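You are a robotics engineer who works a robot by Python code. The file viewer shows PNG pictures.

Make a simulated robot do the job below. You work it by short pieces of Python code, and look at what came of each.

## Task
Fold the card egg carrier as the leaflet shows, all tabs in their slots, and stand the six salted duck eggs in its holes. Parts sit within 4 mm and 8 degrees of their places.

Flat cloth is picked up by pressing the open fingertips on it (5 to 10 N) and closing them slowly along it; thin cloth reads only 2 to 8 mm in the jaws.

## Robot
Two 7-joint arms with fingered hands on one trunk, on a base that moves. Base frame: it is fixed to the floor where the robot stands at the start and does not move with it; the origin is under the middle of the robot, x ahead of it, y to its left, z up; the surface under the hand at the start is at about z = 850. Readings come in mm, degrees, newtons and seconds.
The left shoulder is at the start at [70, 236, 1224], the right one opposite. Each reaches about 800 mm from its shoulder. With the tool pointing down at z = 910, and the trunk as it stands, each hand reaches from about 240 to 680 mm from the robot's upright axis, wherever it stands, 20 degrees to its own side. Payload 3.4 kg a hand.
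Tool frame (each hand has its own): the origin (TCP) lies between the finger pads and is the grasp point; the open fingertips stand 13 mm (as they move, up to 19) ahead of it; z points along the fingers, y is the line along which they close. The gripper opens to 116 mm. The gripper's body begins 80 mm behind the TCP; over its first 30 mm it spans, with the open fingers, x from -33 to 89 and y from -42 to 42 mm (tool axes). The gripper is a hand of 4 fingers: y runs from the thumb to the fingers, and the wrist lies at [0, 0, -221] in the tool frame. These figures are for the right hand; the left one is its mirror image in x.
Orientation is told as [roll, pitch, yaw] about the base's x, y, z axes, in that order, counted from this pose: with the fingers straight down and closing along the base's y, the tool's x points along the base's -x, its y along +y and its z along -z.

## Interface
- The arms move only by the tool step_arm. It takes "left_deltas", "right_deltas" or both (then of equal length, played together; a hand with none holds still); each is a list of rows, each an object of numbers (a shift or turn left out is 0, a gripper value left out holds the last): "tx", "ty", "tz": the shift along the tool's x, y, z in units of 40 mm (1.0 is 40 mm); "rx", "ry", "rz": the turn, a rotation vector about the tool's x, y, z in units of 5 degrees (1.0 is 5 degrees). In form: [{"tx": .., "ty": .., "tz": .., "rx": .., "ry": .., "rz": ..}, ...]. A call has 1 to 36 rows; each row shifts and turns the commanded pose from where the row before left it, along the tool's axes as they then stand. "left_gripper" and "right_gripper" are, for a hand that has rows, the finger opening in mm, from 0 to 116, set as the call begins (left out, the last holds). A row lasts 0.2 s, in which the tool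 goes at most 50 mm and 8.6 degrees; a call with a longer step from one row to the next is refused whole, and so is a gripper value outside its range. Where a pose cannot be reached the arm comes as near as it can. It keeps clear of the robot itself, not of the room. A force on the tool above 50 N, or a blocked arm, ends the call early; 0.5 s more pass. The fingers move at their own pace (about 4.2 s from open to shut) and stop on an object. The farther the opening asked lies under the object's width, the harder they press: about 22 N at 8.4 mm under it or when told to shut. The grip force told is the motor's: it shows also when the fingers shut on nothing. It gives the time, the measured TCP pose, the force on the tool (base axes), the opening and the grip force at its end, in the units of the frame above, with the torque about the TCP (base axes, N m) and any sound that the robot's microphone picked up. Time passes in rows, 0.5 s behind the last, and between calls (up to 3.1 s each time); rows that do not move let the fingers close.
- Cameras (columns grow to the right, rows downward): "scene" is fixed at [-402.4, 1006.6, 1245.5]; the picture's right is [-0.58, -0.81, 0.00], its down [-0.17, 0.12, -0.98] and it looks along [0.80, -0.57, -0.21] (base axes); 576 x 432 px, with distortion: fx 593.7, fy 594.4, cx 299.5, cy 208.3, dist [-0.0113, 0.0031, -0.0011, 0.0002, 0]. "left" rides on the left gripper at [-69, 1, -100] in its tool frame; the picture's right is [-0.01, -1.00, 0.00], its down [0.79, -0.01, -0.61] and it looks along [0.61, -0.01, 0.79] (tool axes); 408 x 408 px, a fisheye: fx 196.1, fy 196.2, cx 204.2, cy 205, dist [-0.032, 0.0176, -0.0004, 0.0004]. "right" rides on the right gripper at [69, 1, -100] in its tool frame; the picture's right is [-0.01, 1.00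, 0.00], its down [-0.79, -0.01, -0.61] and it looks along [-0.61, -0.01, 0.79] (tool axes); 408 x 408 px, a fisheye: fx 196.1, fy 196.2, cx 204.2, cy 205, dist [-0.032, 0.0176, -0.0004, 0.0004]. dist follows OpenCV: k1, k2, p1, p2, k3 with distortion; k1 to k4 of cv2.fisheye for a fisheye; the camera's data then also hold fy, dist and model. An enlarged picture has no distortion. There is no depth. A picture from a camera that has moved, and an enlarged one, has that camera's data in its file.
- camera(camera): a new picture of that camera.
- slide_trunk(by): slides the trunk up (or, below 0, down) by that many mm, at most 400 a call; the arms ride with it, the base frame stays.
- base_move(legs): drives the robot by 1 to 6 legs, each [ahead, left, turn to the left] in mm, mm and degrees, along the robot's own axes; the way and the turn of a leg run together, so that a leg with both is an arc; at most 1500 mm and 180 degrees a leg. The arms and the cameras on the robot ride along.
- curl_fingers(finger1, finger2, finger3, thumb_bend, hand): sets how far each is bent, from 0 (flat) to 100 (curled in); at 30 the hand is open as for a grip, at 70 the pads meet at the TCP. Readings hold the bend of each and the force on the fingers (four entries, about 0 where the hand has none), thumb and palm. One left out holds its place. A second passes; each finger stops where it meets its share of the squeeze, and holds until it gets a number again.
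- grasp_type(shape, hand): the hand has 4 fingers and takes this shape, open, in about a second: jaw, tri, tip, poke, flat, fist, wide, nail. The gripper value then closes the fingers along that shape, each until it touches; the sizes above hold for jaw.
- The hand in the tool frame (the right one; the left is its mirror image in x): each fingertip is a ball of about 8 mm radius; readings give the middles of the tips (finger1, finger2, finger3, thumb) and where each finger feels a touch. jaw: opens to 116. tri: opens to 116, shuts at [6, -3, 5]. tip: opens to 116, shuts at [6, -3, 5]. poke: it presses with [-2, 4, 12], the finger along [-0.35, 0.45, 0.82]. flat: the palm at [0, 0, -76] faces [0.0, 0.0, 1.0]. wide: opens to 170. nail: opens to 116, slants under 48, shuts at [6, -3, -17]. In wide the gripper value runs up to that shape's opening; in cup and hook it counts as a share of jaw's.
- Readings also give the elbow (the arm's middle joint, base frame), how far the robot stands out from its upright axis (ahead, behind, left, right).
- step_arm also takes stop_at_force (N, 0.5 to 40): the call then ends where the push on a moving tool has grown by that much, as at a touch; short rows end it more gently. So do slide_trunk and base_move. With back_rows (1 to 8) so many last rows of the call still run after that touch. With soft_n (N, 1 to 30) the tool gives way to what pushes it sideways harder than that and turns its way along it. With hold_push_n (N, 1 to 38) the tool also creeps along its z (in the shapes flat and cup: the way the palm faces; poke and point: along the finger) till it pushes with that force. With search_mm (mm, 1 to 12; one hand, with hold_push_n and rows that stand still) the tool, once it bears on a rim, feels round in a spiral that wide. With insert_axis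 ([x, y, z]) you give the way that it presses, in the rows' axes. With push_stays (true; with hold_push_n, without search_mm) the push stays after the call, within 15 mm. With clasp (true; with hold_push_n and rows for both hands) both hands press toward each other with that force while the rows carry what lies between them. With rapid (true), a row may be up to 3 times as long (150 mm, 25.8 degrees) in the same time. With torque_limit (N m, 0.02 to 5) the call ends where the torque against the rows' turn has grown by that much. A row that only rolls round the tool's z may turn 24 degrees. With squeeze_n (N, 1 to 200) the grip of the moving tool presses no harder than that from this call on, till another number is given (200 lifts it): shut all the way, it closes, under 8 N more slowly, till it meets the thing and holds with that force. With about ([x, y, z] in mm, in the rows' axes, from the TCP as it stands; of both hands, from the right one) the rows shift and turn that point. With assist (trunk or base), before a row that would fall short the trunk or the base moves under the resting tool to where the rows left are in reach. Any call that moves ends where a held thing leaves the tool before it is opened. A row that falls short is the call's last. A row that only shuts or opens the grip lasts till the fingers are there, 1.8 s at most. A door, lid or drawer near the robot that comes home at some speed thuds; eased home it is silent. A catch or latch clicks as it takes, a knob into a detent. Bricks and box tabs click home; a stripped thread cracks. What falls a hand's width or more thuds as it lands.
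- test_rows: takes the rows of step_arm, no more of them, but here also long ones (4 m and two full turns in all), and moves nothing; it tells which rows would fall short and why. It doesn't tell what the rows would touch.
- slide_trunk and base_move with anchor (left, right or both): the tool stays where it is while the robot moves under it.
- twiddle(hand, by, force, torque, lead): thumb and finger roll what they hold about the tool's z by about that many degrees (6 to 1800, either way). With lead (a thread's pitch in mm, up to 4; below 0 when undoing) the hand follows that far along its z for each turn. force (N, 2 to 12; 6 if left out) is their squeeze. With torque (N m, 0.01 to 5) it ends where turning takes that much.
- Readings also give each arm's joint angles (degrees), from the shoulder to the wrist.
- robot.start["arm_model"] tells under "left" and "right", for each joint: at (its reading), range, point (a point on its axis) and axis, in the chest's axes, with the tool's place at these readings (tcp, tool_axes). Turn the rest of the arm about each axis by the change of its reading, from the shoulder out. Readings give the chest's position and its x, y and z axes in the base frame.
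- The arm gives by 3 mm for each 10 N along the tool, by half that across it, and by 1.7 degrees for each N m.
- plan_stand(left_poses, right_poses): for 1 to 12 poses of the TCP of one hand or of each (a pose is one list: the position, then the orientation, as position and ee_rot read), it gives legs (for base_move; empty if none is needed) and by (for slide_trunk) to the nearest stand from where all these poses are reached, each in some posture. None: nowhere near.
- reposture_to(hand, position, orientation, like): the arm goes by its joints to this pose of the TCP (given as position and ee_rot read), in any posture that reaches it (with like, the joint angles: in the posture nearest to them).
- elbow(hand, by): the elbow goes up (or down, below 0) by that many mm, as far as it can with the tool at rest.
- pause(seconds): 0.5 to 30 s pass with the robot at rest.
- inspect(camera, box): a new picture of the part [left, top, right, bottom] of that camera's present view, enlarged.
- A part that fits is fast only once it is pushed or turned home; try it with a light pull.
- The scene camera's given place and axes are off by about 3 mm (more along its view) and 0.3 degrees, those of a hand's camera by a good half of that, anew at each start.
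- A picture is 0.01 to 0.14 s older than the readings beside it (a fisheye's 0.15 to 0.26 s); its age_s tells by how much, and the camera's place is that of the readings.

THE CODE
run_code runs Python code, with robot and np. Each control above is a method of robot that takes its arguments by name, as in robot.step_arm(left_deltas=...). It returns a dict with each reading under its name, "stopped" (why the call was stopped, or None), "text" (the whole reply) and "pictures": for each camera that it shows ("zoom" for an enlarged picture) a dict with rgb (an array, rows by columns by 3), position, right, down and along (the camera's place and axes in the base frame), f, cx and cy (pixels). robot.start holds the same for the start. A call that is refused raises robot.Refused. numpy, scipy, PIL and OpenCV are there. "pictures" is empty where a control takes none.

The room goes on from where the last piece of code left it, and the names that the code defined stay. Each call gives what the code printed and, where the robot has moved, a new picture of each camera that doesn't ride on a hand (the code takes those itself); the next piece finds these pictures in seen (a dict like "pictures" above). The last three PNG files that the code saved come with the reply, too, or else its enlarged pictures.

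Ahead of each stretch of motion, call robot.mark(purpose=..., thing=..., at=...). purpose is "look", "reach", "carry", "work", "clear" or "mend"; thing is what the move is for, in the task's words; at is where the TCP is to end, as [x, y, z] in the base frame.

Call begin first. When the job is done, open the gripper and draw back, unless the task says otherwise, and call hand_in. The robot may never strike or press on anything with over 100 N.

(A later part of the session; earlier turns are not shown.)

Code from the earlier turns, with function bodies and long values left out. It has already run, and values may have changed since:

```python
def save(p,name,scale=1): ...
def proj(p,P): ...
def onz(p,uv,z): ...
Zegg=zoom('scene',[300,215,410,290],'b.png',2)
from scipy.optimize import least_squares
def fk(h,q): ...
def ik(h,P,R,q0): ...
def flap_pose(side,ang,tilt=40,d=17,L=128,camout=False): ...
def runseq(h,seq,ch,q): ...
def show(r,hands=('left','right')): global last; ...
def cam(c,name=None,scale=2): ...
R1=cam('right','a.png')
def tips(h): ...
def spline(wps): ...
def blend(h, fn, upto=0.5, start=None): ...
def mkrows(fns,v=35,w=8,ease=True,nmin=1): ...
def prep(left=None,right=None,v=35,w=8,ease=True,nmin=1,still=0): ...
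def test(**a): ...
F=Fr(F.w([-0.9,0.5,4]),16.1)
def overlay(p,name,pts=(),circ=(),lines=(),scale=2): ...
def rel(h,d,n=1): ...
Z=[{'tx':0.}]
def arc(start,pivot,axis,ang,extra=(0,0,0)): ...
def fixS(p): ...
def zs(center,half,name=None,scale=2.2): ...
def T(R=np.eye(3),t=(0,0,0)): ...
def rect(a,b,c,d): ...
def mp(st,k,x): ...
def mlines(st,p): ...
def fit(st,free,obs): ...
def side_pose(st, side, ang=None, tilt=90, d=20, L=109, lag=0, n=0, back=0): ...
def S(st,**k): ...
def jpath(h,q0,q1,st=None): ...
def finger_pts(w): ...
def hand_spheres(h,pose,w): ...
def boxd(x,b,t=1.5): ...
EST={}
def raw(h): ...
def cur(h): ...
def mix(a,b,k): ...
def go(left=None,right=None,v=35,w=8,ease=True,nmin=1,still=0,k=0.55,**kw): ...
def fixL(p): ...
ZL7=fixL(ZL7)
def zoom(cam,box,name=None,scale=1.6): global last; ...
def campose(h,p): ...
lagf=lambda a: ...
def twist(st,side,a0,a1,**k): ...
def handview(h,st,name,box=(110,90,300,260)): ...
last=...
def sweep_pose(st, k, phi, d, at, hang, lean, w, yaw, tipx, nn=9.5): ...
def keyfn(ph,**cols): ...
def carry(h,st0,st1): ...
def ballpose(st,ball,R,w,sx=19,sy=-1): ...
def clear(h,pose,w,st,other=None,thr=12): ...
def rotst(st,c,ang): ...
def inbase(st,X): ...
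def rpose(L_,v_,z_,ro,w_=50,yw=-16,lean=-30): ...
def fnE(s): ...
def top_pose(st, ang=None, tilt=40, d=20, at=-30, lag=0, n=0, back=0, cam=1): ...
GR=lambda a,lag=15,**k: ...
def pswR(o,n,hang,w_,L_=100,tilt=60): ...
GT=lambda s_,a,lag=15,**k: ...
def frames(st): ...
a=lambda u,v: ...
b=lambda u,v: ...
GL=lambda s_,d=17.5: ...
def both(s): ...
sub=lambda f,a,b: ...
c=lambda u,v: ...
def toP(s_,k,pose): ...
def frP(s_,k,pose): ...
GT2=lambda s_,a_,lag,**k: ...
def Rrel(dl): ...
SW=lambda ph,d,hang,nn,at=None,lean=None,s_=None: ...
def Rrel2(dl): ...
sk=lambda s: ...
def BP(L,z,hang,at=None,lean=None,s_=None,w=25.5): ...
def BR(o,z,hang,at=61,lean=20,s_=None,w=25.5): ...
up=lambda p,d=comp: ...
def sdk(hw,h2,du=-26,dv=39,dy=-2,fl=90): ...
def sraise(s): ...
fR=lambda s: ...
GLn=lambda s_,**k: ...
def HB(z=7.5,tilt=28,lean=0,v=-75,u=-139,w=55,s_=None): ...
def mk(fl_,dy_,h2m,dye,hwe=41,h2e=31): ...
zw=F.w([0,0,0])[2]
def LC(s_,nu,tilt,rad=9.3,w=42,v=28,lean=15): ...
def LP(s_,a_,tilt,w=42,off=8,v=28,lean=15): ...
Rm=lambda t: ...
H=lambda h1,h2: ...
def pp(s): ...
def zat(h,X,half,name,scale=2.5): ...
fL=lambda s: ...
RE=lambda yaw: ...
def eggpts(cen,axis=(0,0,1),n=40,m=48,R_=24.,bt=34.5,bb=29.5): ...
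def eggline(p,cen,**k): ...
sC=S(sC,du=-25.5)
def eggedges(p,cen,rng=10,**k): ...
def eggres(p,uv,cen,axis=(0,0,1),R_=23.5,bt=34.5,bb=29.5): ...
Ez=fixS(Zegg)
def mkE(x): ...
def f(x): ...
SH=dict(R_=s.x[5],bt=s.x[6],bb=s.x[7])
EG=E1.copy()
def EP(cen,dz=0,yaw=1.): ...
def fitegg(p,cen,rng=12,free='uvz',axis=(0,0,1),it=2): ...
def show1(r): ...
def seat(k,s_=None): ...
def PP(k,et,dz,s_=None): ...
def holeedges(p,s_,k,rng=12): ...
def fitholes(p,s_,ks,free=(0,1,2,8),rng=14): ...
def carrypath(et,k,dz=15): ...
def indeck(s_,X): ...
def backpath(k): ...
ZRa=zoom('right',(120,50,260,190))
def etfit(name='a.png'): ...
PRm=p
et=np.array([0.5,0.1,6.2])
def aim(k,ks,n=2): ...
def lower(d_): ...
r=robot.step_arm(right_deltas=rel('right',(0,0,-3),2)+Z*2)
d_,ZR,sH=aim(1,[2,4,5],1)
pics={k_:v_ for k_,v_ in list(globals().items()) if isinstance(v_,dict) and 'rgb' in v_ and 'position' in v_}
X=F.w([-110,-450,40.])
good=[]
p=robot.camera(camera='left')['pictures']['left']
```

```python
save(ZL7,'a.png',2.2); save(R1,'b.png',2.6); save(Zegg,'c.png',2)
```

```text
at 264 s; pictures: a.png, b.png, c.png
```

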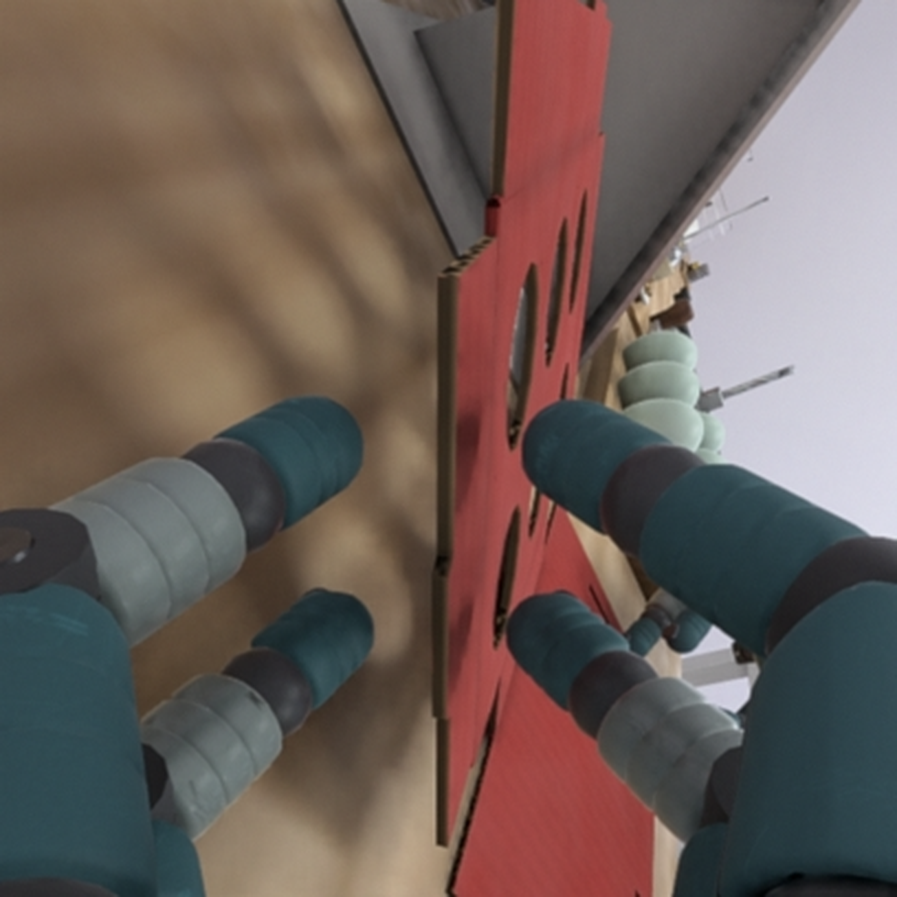

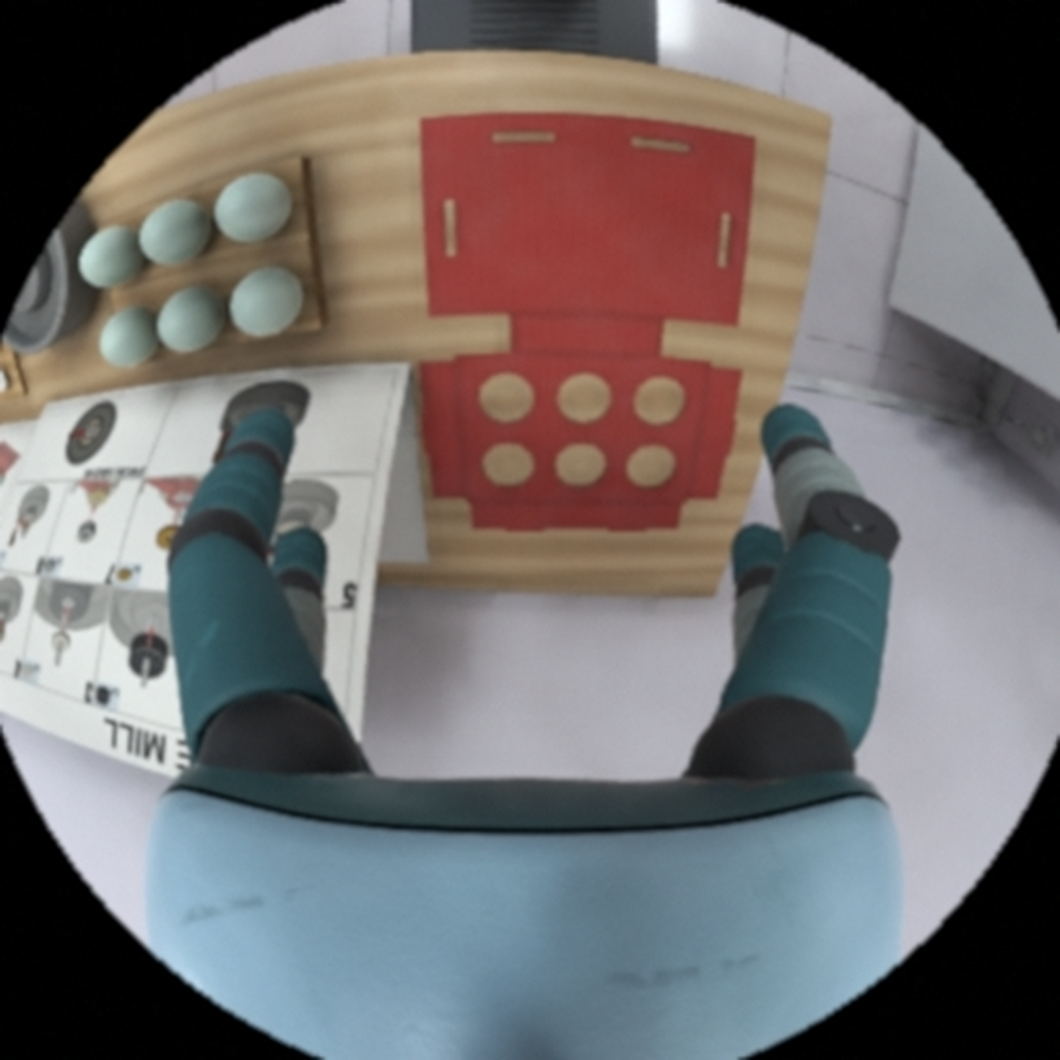

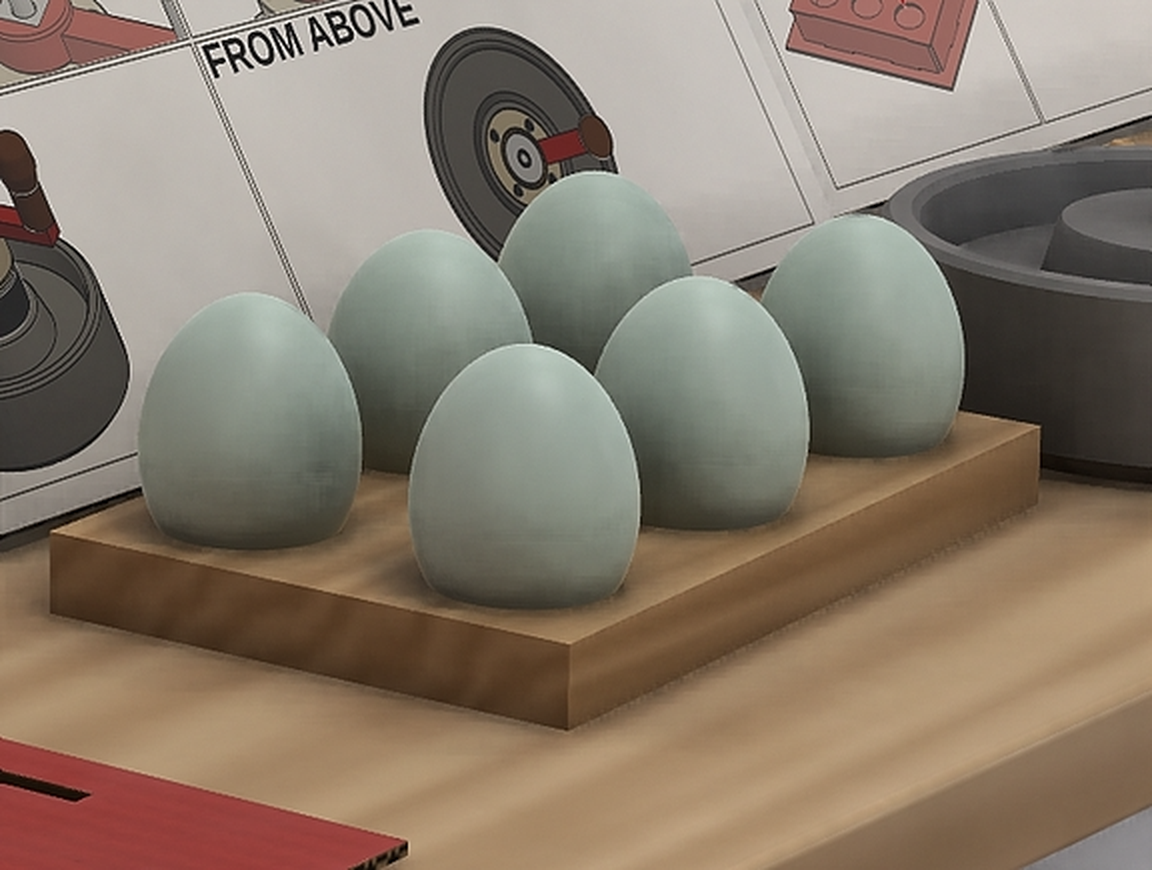

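```python
Zf=Ez
save(Zf,'c.png',2)
B1=F.l(onz(PRm,np.array([[240,12.5],[200,8],[280,7.]]),zw-3)); print(B1.round(1))
Zg=fixS(Zegg)
B2=F.l(onz(Zg,np.array([[1042,470],[1100,478],[1150,482.]])/2,zw-3)); print(B2.round(1))
rim=np.array([[889,215],[920,247],[1000,280],[1080,295],[1150,300],[940,170],[1040,150],[1150,147.]])/2
def f(x):
    Q=F.l(onz(Zg,rim,zw+x[3]))
    return np.r_[np.linalg.norm(Q[:,:2]-x[:2],axis=1)-x[2],np.linalg.norm(np.r_[B1,B2][:,:2]-x[:2],axis=1)-x[4],(x[2]-x[4]-2)*.5]
s=least_squares(f,[-100,-480,75,50,73]); print(s.x.round(1),s.fun.round(1))
for zt in (120,130,140,150):
    print(zt,(proj(ZL7,F.w([s.x[0],s.x[1],zt]))*2.2).round())
```

```text
[[-114.6 -405.    -3. ]
 [ -88.8 -408.8   -3. ]
 [-140.3 -412.8   -3. ]]
[[-113.9 -415.9   -3. ]
 [-127.4 -418.4   -3. ]
 [-137.9 -422.6   -3. ]]
[-112.  -493.2   76.3   39.7   81.4] [-3.1 -2.5  1.4  1.9 -0.5 -1.   1.6  0.3  6.9  6.1  3.9 -4.  -5.  -6.1
 -3.5]
120 [779. 363.]
130 [791. 358.]
140 [803. 354.]
150 [815. 349.]
at 264 s; pictures: c.png
```

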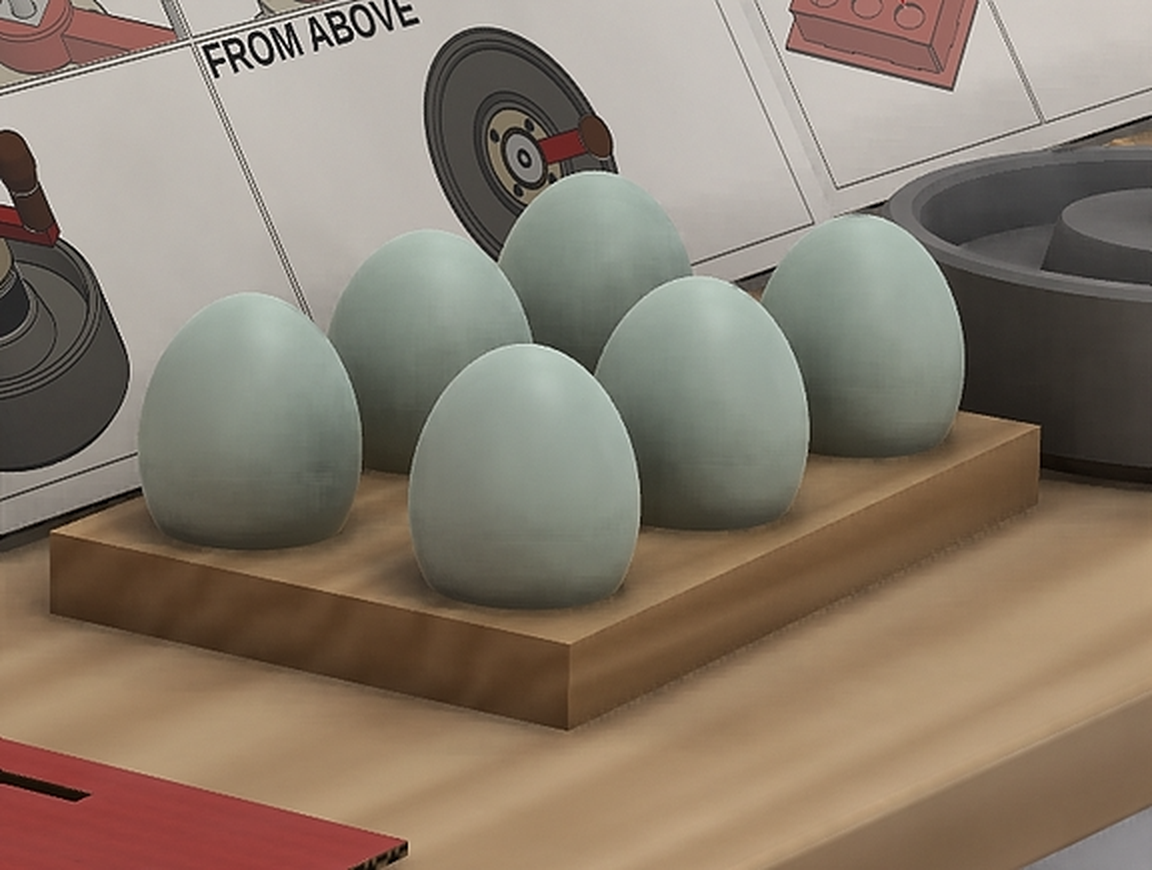

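```python
sC[0],sC[1],sC[2]=-25.5,35.8,-2.6
def gopre(wR,pre=2,v=32,**kw):
    rows=prep(None,wR,v)['right_deltas']; r=robot.step_arm(right_deltas=Z*pre+rows,**kw); show(r); EST['right']=raw('right'); print('   off',(raw('right')[0]-wR[-1][0]).round(1)); return r
def look(k):
    global ZRa
    robot.camera(camera='right')
    ZRa=zoom('right',(120,55,265,200)); e=fitegg(ZRa,EG[k],free='uv'); cp=campose('right',ZRa); print(cp[0].round(1),raw('right')[0].round(1))
    overlay(ZRa,'a.png',lines=[eggline(ZRa,e,**SH)]); return e,cp
EST['right']=campose('right',ZR)
wR=backpath(2); r=test(right=wR,v=32)
if 'every row is in reach' in r['text']:
    robot.mark(purpose='clear',thing='second salted duck egg in its hole',at=F.w(cur('right')[0]).tolist())
    r=robot.step_arm(right_deltas=Z,right_gripper=46); show(r)
    robot.mark(purpose='reach',thing='third salted duck egg',at=F.w(EP(EG[2])[0]).tolist())
    r=go(right=wR,v=32)
    e,cp=look(2)
    p=zs(seat(1),48,'b.png')
    p=robot.camera(camera='right')['pictures']['right']; save(p,'c.png',2.4); PRm=p
```

```text
[16] every row is in reach
right fingertips at the last pose, as now bent (base frame): [[553.0, 56.0, 924.0], [544.0, 93.0, 925.0], [584.0, 105.0, 932.0], [596.0, 69.0, 932.0]]
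t 265.5 stopped None {}
  left card pos [-73.9 218.8 129.7] rot [ 0.1 15.  87.3] F [-0.18 -0.26 -0.6 ] M [-0.03 -0.03 -0.01] w 89.2 g 0.0 q [ 120.   72. -115.  116.  -69.   80.   38.] ff [0.0, 0.0, 0.1, 0.0, 0.1, 0.0]
  right card pos [-63.4  36.6  50.2] rot [-10.    0.   87.6] F [-0.5  -0.27  3.  ] M [-0.02  0.07 -0.01] w 45.6 g 0.1 q [ 94.   4. -99.  94. -96.  81.  93.] ff [1.0, 0.7, 0.1, 0.0, 0.1, 0.0]
t 270.0 stopped None {}
  left card pos [-74.6 218.6 129.1] rot [ 0.1 14.9 87.3] F [-0.25 -0.14  0.6 ] M [ 0.01  0.01 -0.02] w 89.2 g 0.0 q [ 120.   72. -115.  116.  -69.   80.   38.] ff [0.1, 0.0, 0.0, 0.0, 0.0, 0.1]
  right card pos [ -97.3 -354.3   82.7] rot [-9.9 -0.4 90.9] F [ 1.21 -0.87  1.1 ] M [0.03 0.   0.02] w 44.8 g 0.1 q [ 97.  89. -97. 132. -96.  82.  43.] ff [0.0, 0.0, 0.1, 0.0, 0.0, 0.1]
    right aim [ -97.1 -356.4   83.2] off [-0.2  2.2 -0.5]
egg [ -96.1 -353.3   30.8] n 68 res 0.06
[ -97.9 -353.6   81.4] [ -97.3 -354.3   82.7]
at 270 s; pictures: scene, a.png, b.png, c.png
```

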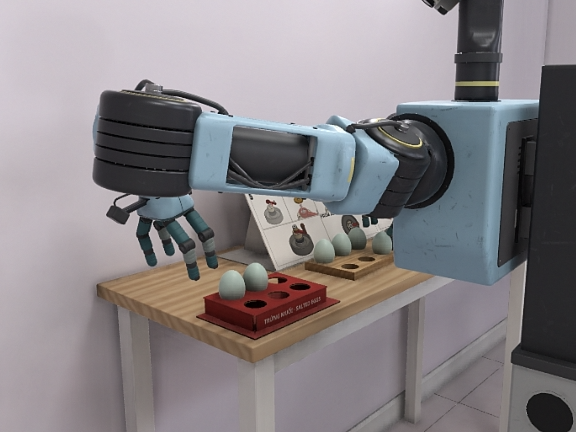

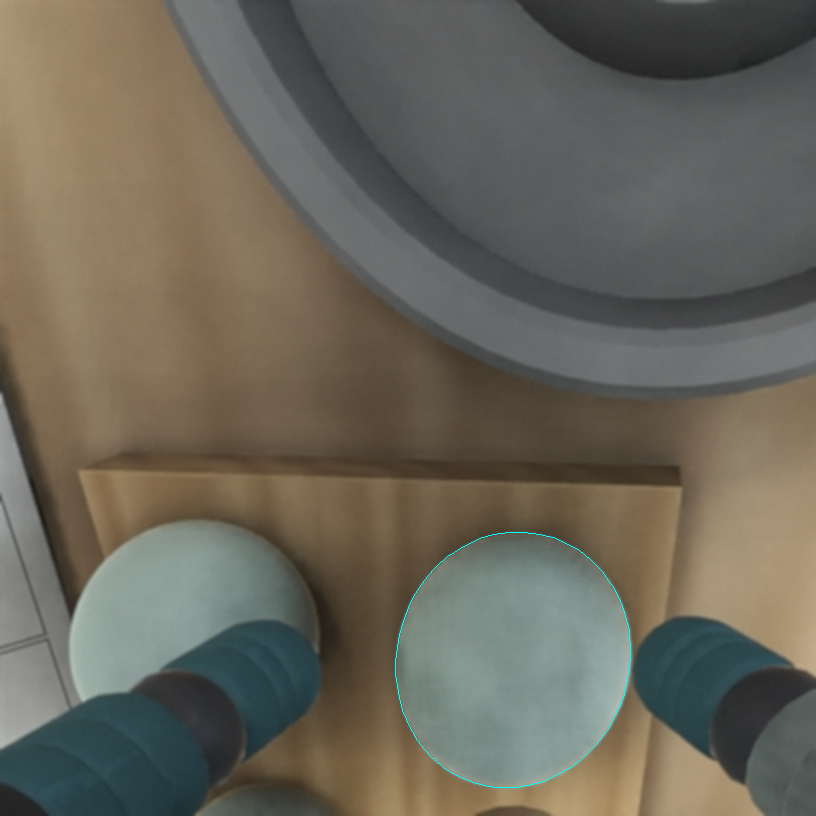

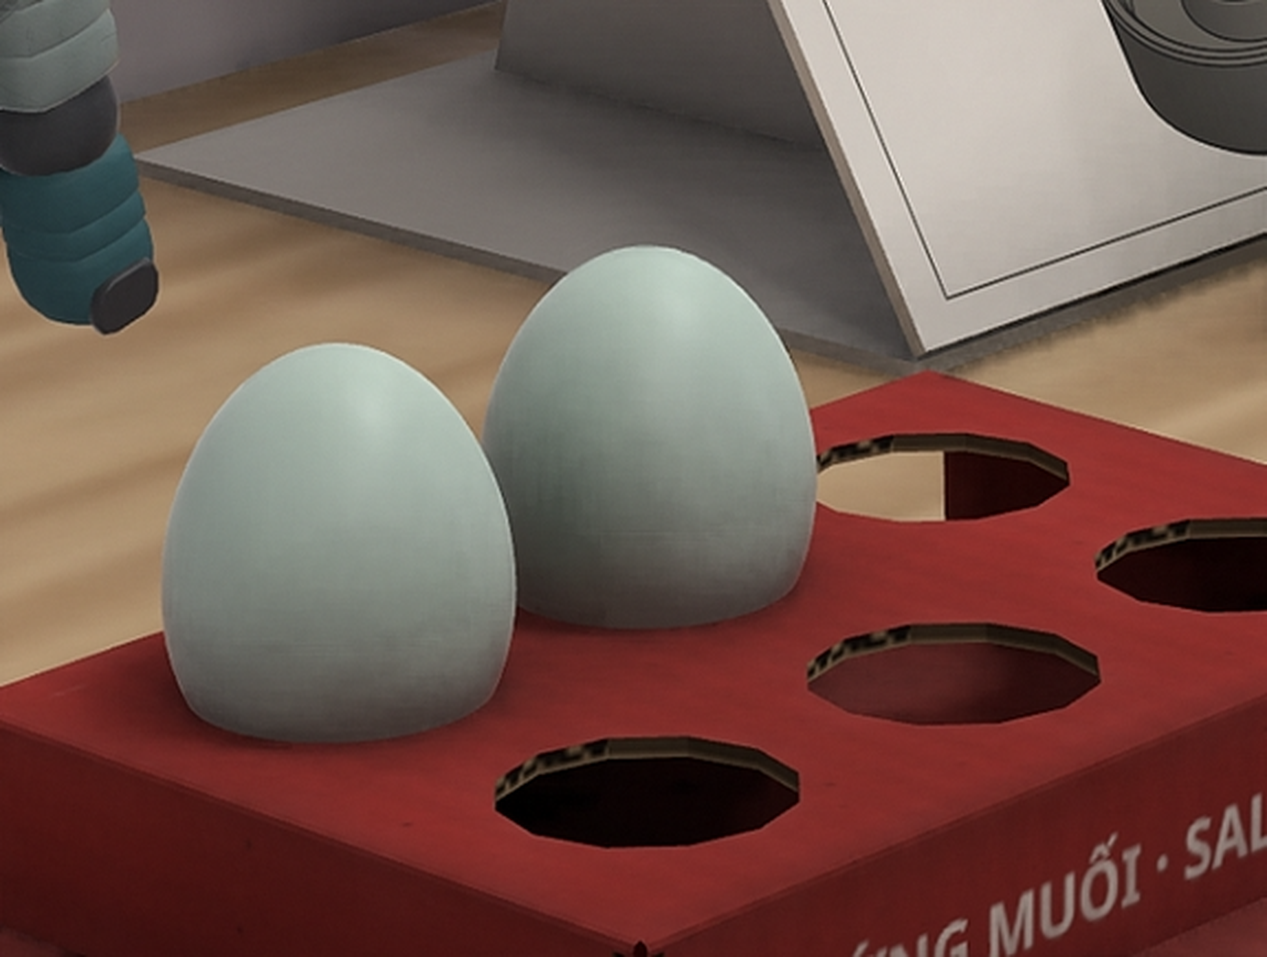

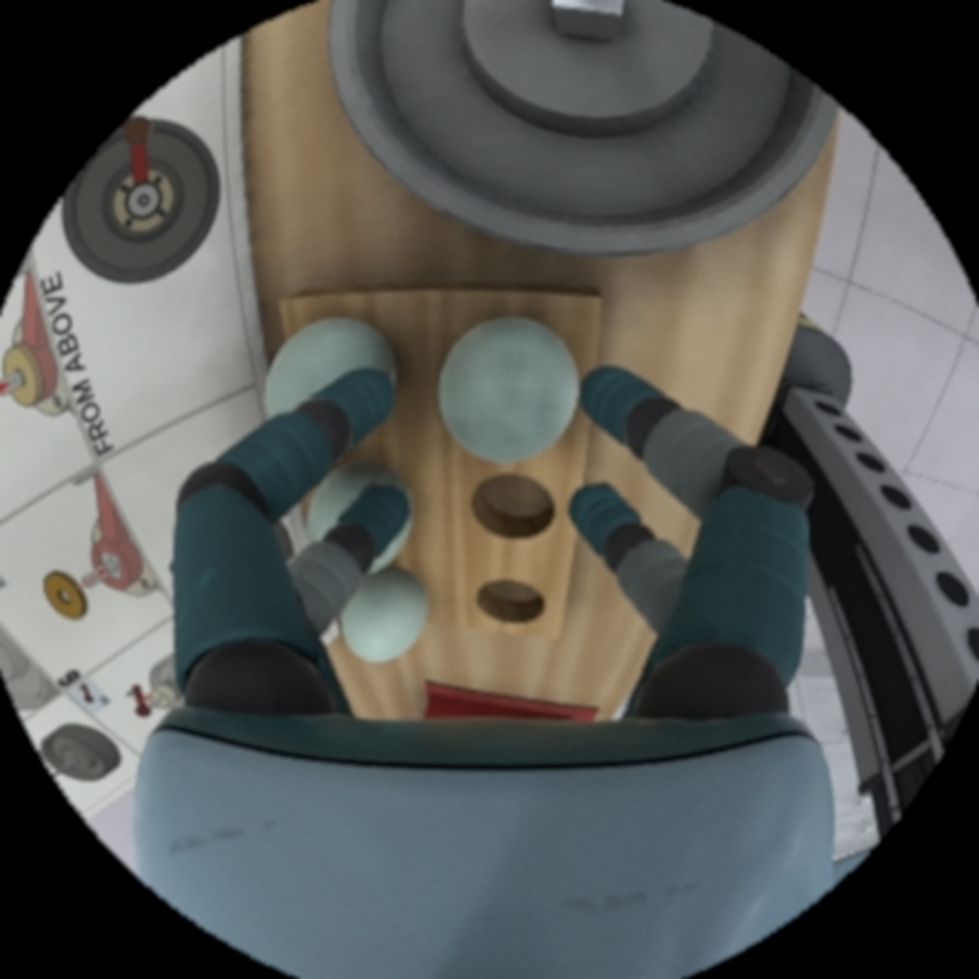

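```python
print('spindle base',F.l(onz(PRm,np.array([[590,36],[590,8.]])/2.4,zw+48)).round(1),'rim',F.l(onz(PRm,np.array([[620,255.]])/2.4,zw+42)).round(1))
e,cp=look(2)
sp=F.l(onz(PRm,np.array([[590,36.]])/2.4,zw+55))[0]
if sp[1]<-462:
    EST['right']=cp
    e1=e+[0,0.6,1.8]
    r=go(right=[EP(e1,22),EP(e1)],v=14)
    robot.camera(camera='right')
    ZRb=zoom('right',(140,130,268,258)); cpb=campose('right',ZRb); eb=fitegg(ZRb,cpb[0]+cpb[1]@np.array([0,0,7.5]),rng=20,free='uvz'); print('egg in tool',(cpb[1].T@(eb-cpb[0])).round(1))
    overlay(ZRb,'a.png',lines=[eggline(ZRb,eb,**SH)])
```

```text
spindle base [[-117.3 -468.    48. ]
 [-117.2 -476.9   48. ]] rim [[-128.2 -404.2   42. ]]
egg [ -96.2 -353.3   30.8] n 68 res 0.06
[ -97.9 -353.6   81.4] [ -97.3 -354.3   82.7]
t 271.3 stopped None {}
  left card pos [-74.6 218.6 129.2] rot [ 0.1 14.9 87.3] F [-0.38  0.11 -0.2 ] M [-0.01 -0.03  0.  ] w 89.2 g 0.1 q [ 120.   72. -115.  116.  -69.   80.   38.] ff [0.1, 0.0, 0.0, 0.1, 0.0, 0.0]
  right card pos [ -98.  -355.5   36.6] rot [-9.9 -0.4 90.9] F [-0.33 -0.42  0.8 ] M [0.01 0.02 0.  ] w 44.8 g 0.0 q [  91.   89. -100.  131. -103.   76.   44.] ff [0.0, 0.0, 0.0, 0.0, 0.1, 0.1]
    right aim [ -96.9 -352.8   39. ] off [-1.1 -2.7 -2.4]
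egg [ -95.4 -356.6   27.8] n 59 res 0.1
egg in tool [0.8 0.4 9.4]
at 271 s; pictures: scene, a.png
```

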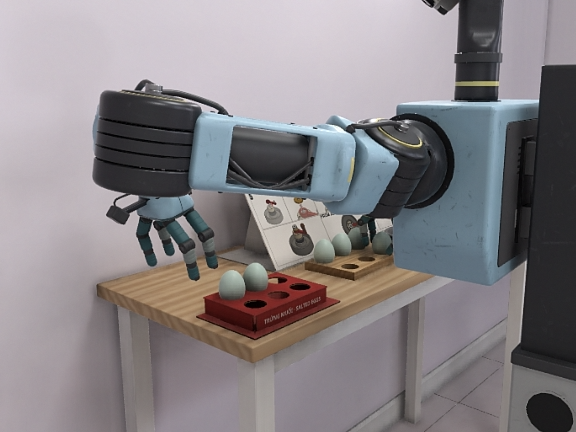

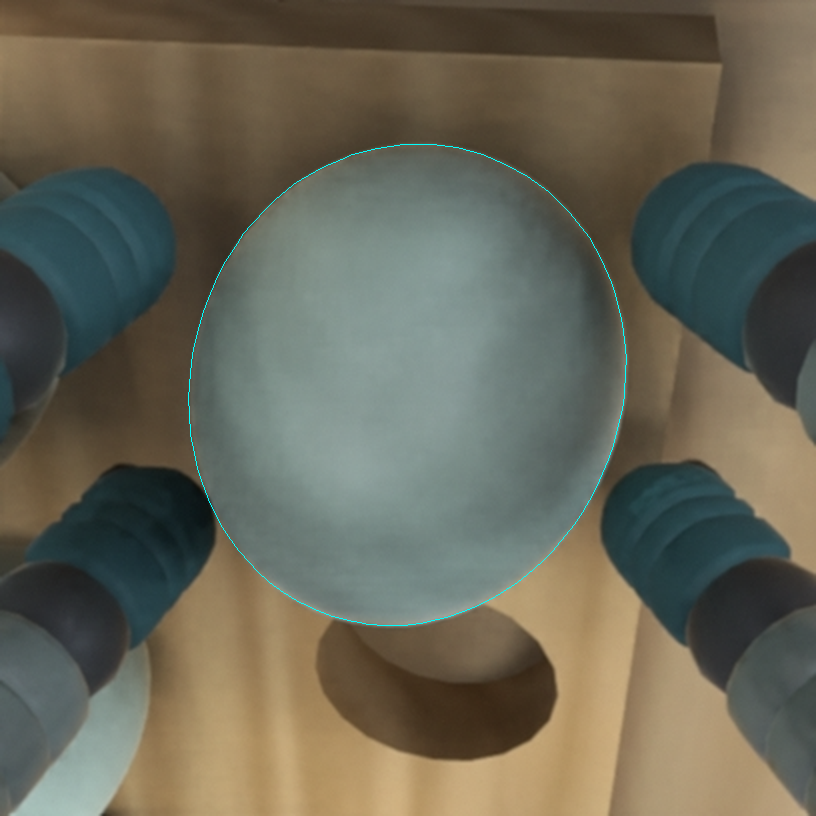

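```python
r=robot.step_arm(right_deltas=Z*4,right_gripper=0,squeeze_n=5); show(r)
et=etfit('c.png')
k=2
if 24<last['right_grip_width']<31 and abs(et[0])<2.5 and 4<et[2]<9:
    wR=carrypath(et,k); print([w_[0].round(1) for w_ in wR]); r=test(right=wR,v=32)
    if 'every row is in reach' in r['text']:
        robot.mark(purpose='carry',thing='third salted duck egg to the far right hole',at=F.w(PP(k,et,0)[0]).tolist())
        r=go(right=wR,v=32,still=1)
        ZR=zoom('right',(130,60,320,250)); sH=fitholes(ZR,sC,[5],free=(0,1)); cp=campose('right',ZR); d_=seat(k,sH)-(cp[0]+cp[1]@et); print('d',d_.round(1),cp[0].round(1),raw('right')[0].round(1))
        overlay(ZR,'a.png',lines=mlines(sH,ZR)+[eggline(ZR,cp[0]+cp[1]@et,**SH)])
        p=zs(seat(k),48,'b.png')
```

```text
t 273.3 stopped None {}
  left card pos [-74.6 218.3 129.2] rot [ 0.1 14.9 87.3] F [ 0.33 -0.3   0.2 ] M [0.02 0.   0.  ] w 89.2 g 0.0 q [ 120.   72. -115.  116.  -69.   80.   38.] ff [0.0, 0.0, 0.0, 0.0, 0.0, 0.0]
  right card pos [ -97.5 -355.5   36.5] rot [-9.9 -0.4 90.9] F [ 0.15 -1.29  0.9 ] M [-0.02  0.04  0.02] w 27.9 g 4.4 q [  91.   88. -100.  131. -103.   76.   44.] ff [3.9, 3.3, 2.8, 0.1, 4.6, 0.1]
[[ 18.6  24.1   4. ]
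 [-18.7  21.3   4.8]
 [-19.2 -19.8   3.9]
 [ 18.6 -22.2   4.6]]
egg [ -95.7 -356.7   31.4] n 39 res 0.15
egg in tool [1.  0.6 5.5]
[array([ -97.5, -354.3,   57.7]), array([ -97.5, -322.3,   81.9]), array([ -80.5, -186.9,   90.9]), array([-63.4, -43.6,  84.9]), array([-63.4, -19.6,  65.9])]
[14] every row is in reach
right fingertips at the last pose, as now bent (base frame): [[492.0, 389.0, 912.0], [485.0, 426.0, 911.0], [525.0, 436.0, 920.0], [536.0, 399.0, 919.0]]
t 277.7 stopped None {}
  left card pos [-72.8 218.3 129. ] rot [ 0.1 15.  87.3] F [-0.18 -0.26  0.5 ] M [-0.03 -0.03  0.02] w 89.2 g 0.1 q [ 120.   72. -115.  116.  -69.   80.   38.] ff [0.0, 0.0, 0.1, 0.1, 0.0, 0.0]
  right card pos [-59.2 -22.6  66.9] rot [-10.2  -0.2  87.5] F [ 0.48 -0.87  0.  ] M [-0.    0.03  0.01] w 27.5 g 4.7 q [ 96.  17. -98. 105. -96.  82.  92.] ff [4.4, 4.7, 3.7, 0.0, 5.4, 0.0]
    right aim [-63.4 -19.6  65.9] off [ 4.2 -3.   1. ]
    right_touch [[14.5, 20.5, 5.2], [-14.1, 17.1, 4.3], [-14.2, -15.2, 5.2], [15.2, -17.6, 5.0]]
holes [-24.9  34.8  -2.6   0. ] [11] res 0.1
d [ -4.1   1.8 -15.9] [-58.8 -22.4  66.8] [-59.2 -22.6  66.9]
at 278 s; pictures: scene, c.png, a.png, b.png
```

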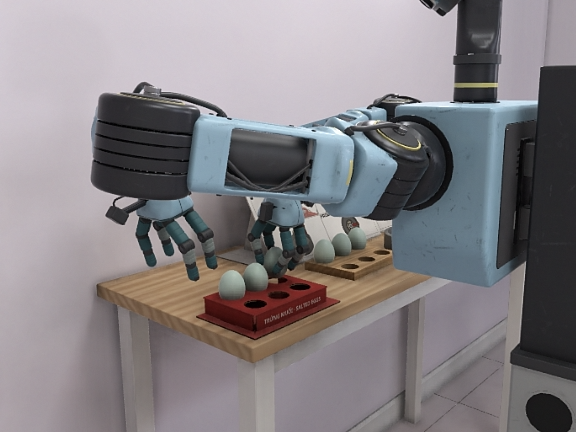

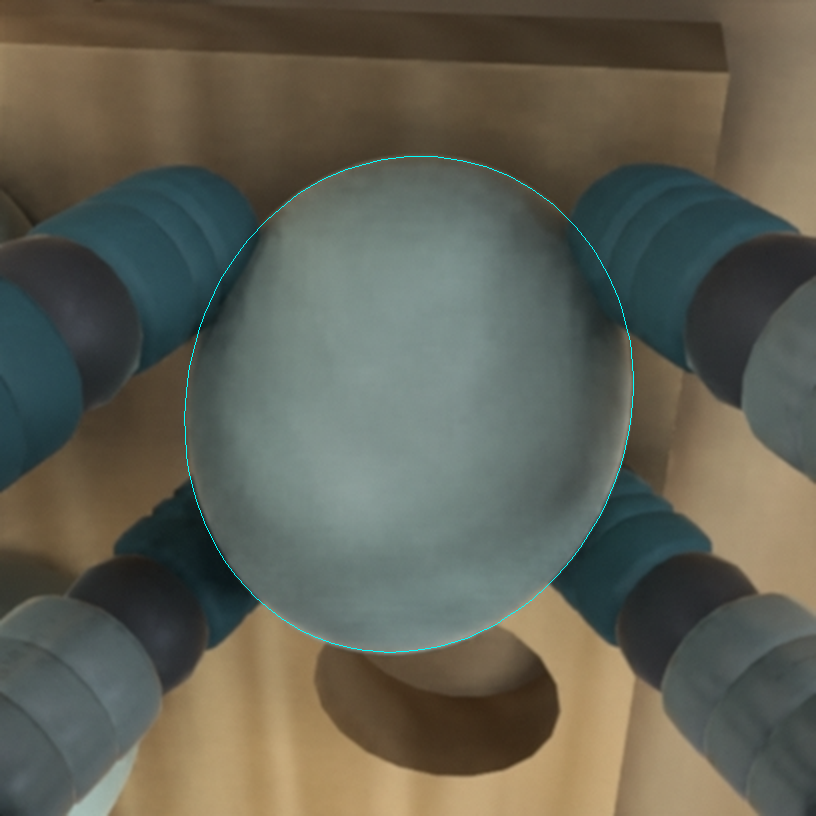

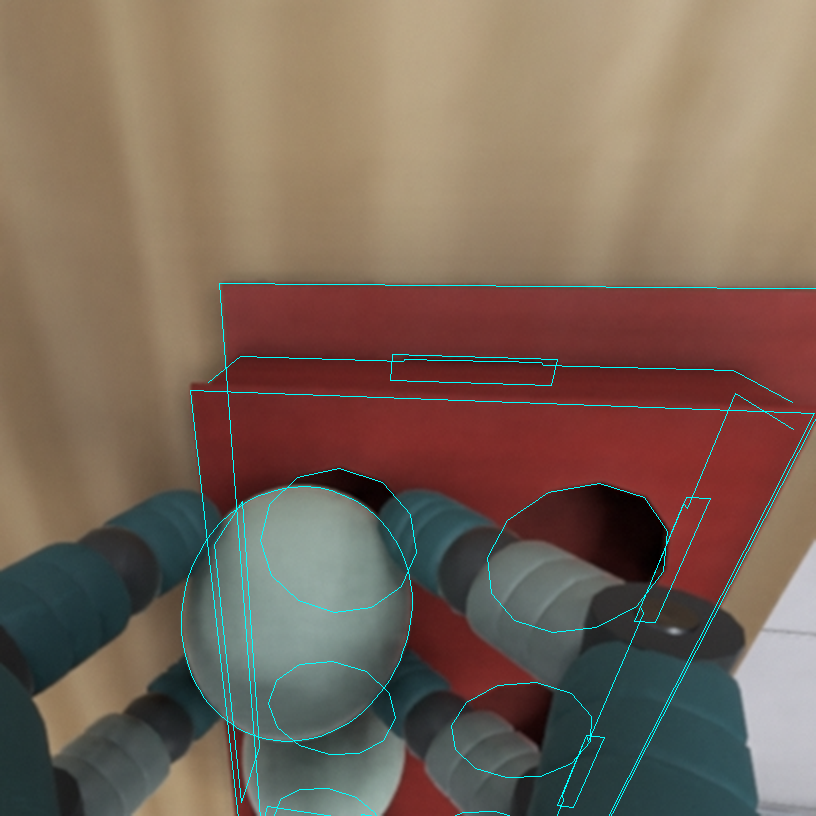

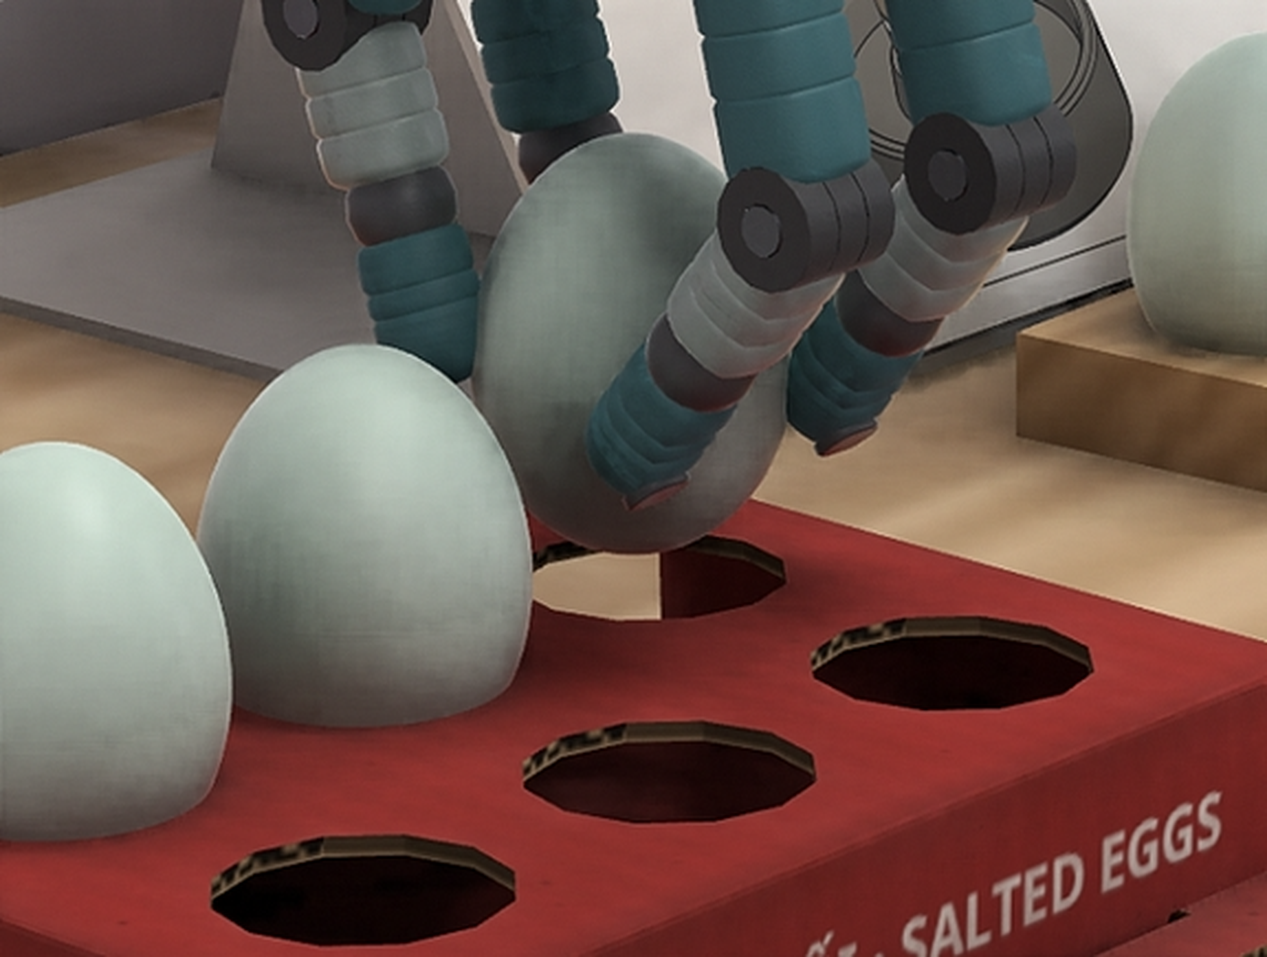

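```python
r=robot.step_arm(right_deltas=rel('right',(-1.2,0.7,-5.2),1)*2); show(r); EST['right']=raw('right')
ZR=zoom('right',(130,60,320,250)); sH=fitholes(ZR,sC,[5],free=(0,1)); cp=campose('right',ZR); d_=seat(k,sH)-(cp[0]+cp[1]@et); print('d',d_.round(1),cp[0].round(1),raw('right')[0].round(1))
overlay(ZR,'a.png',lines=mlines(sH,ZR)+[eggline(ZR,cp[0]+cp[1]@et,**SH)])
p=zs(seat(k),48,'b.png')
```

```text
t 278.7 stopped None {}
  left card pos [-72.9 218.4 129. ] rot [ 0.1 15.  87.3] F [-0.26  0.18 -0.2 ] M [-0.01  0.01  0.02] w 89.2 g 0.1 q [ 120.   72. -115.  116.  -69.   80.   38.] ff [0.0, 0.1, 0.0, 0.0, 0.1, 0.0]
  right card pos [-63.4 -20.3  57.8] rot [-10.2  -0.1  87.5] F [-0.   -0.73 -0.5 ] M [-0.01 -0.01  0.01] w 28.2 g 5.5 q [ 95.  16. -99. 105. -98.  82.  93.] ff [4.3, 5.2, 4.2, 0.0, 6.3, 0.1]
holes [-25.7  34.4  -2.6   0. ] [10] res 0.1
d [-0.8 -0.6 -5.6] [-62.8 -20.4  56.6] [-63.4 -20.3  57.8]
at 279 s; pictures: scene, a.png, b.png
```

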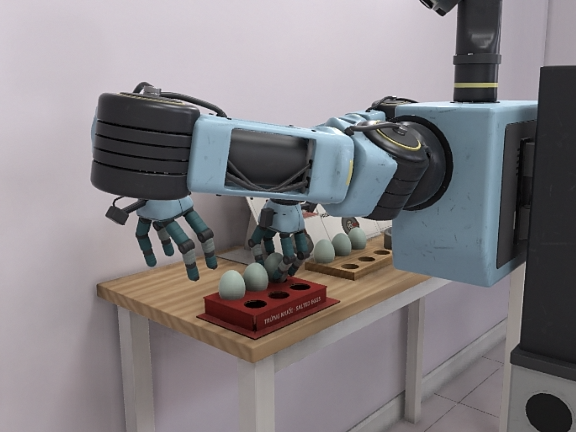

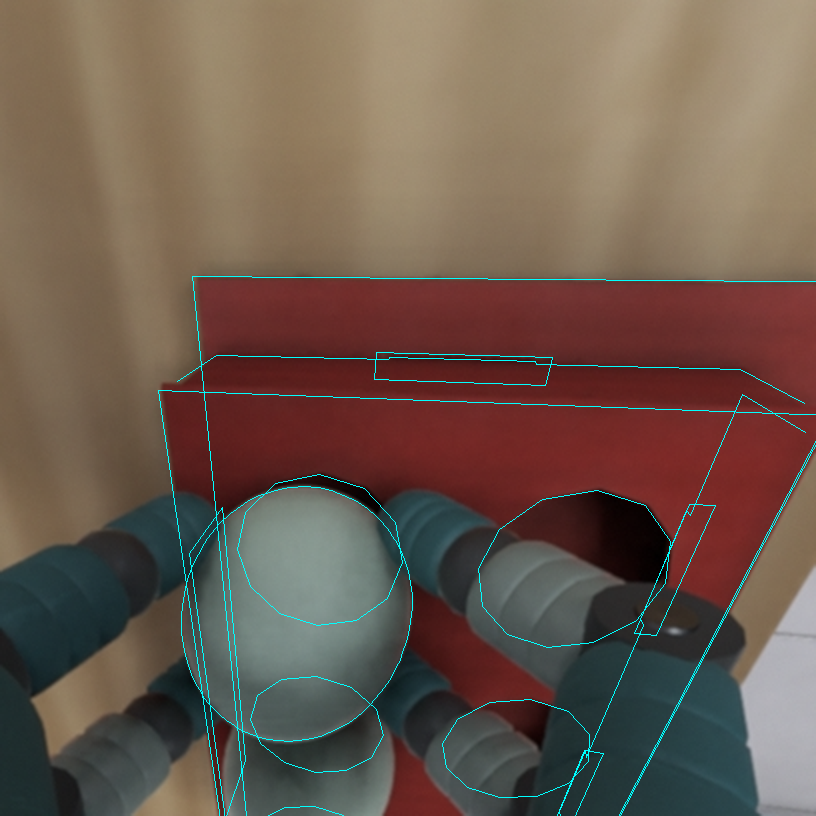

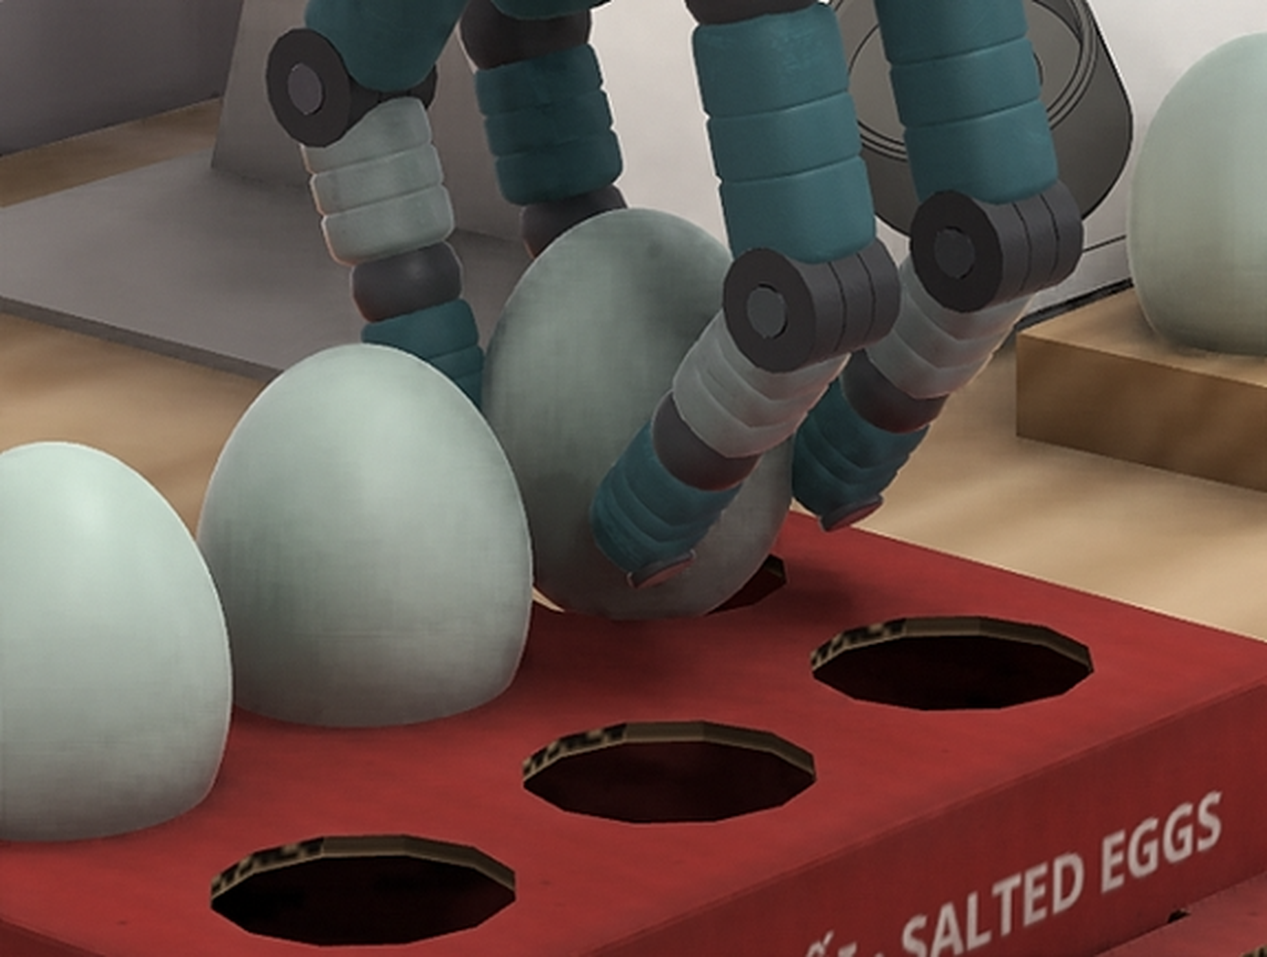

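```python
r=robot.step_arm(right_deltas=rel('right',(-1.1,-0.8,-2.8),1)+rel('right',(0,0,-3),2),stop_at_force=3); show(r); EST['right']=raw('right')
ZR=zoom('right',(130,60,320,250)); sH=fitholes(ZR,sC,[5],free=(0,1)); cp=campose('right',ZR); d_=seat(k,sH)-(cp[0]+cp[1]@et); print('d',d_.round(1),cp[0].round(1),raw('right')[0].round(1))
p=zs(seat(k),48,'b.png')
```

```text
t 280.2 stopped stopped in row 3 (right hand): the force on the tool changed by as much as was asked; the commanded pose now lies on the row's line, as far along as the tool got {}
  left card pos [-72.9 218.4 129. ] rot [ 0.1 15.  87.3] F [ 1.06  0.42 -0.4 ] M [ 0.   -0.02 -0.01] w 89.2 g 0.2 q [ 120.   72. -115.  116.  -69.   80.   38.] ff [0.1, 0.1, 0.1, 0.0, 0.0, 0.0]
  right card pos [-65.6 -21.3  52.2] rot [-10.2  -0.1  87.5] F [ 0.29  0.64 -0.5 ] M [-0.01  0.01 -0.03] w 28.3 g 5.1 q [ 95.  17. -99. 106. -98.  81.  93.] ff [4.4, 4.6, 4.3, 0.0, 5.5, 0.1]
holes [-27.2  36.9  -2.6   0. ] [8] res 0.05
d [ 1.   0.8 -0.6] [-66.1 -19.3  51.6] [-65.6 -21.3  52.2]
at 280 s; pictures: scene, b.png
```

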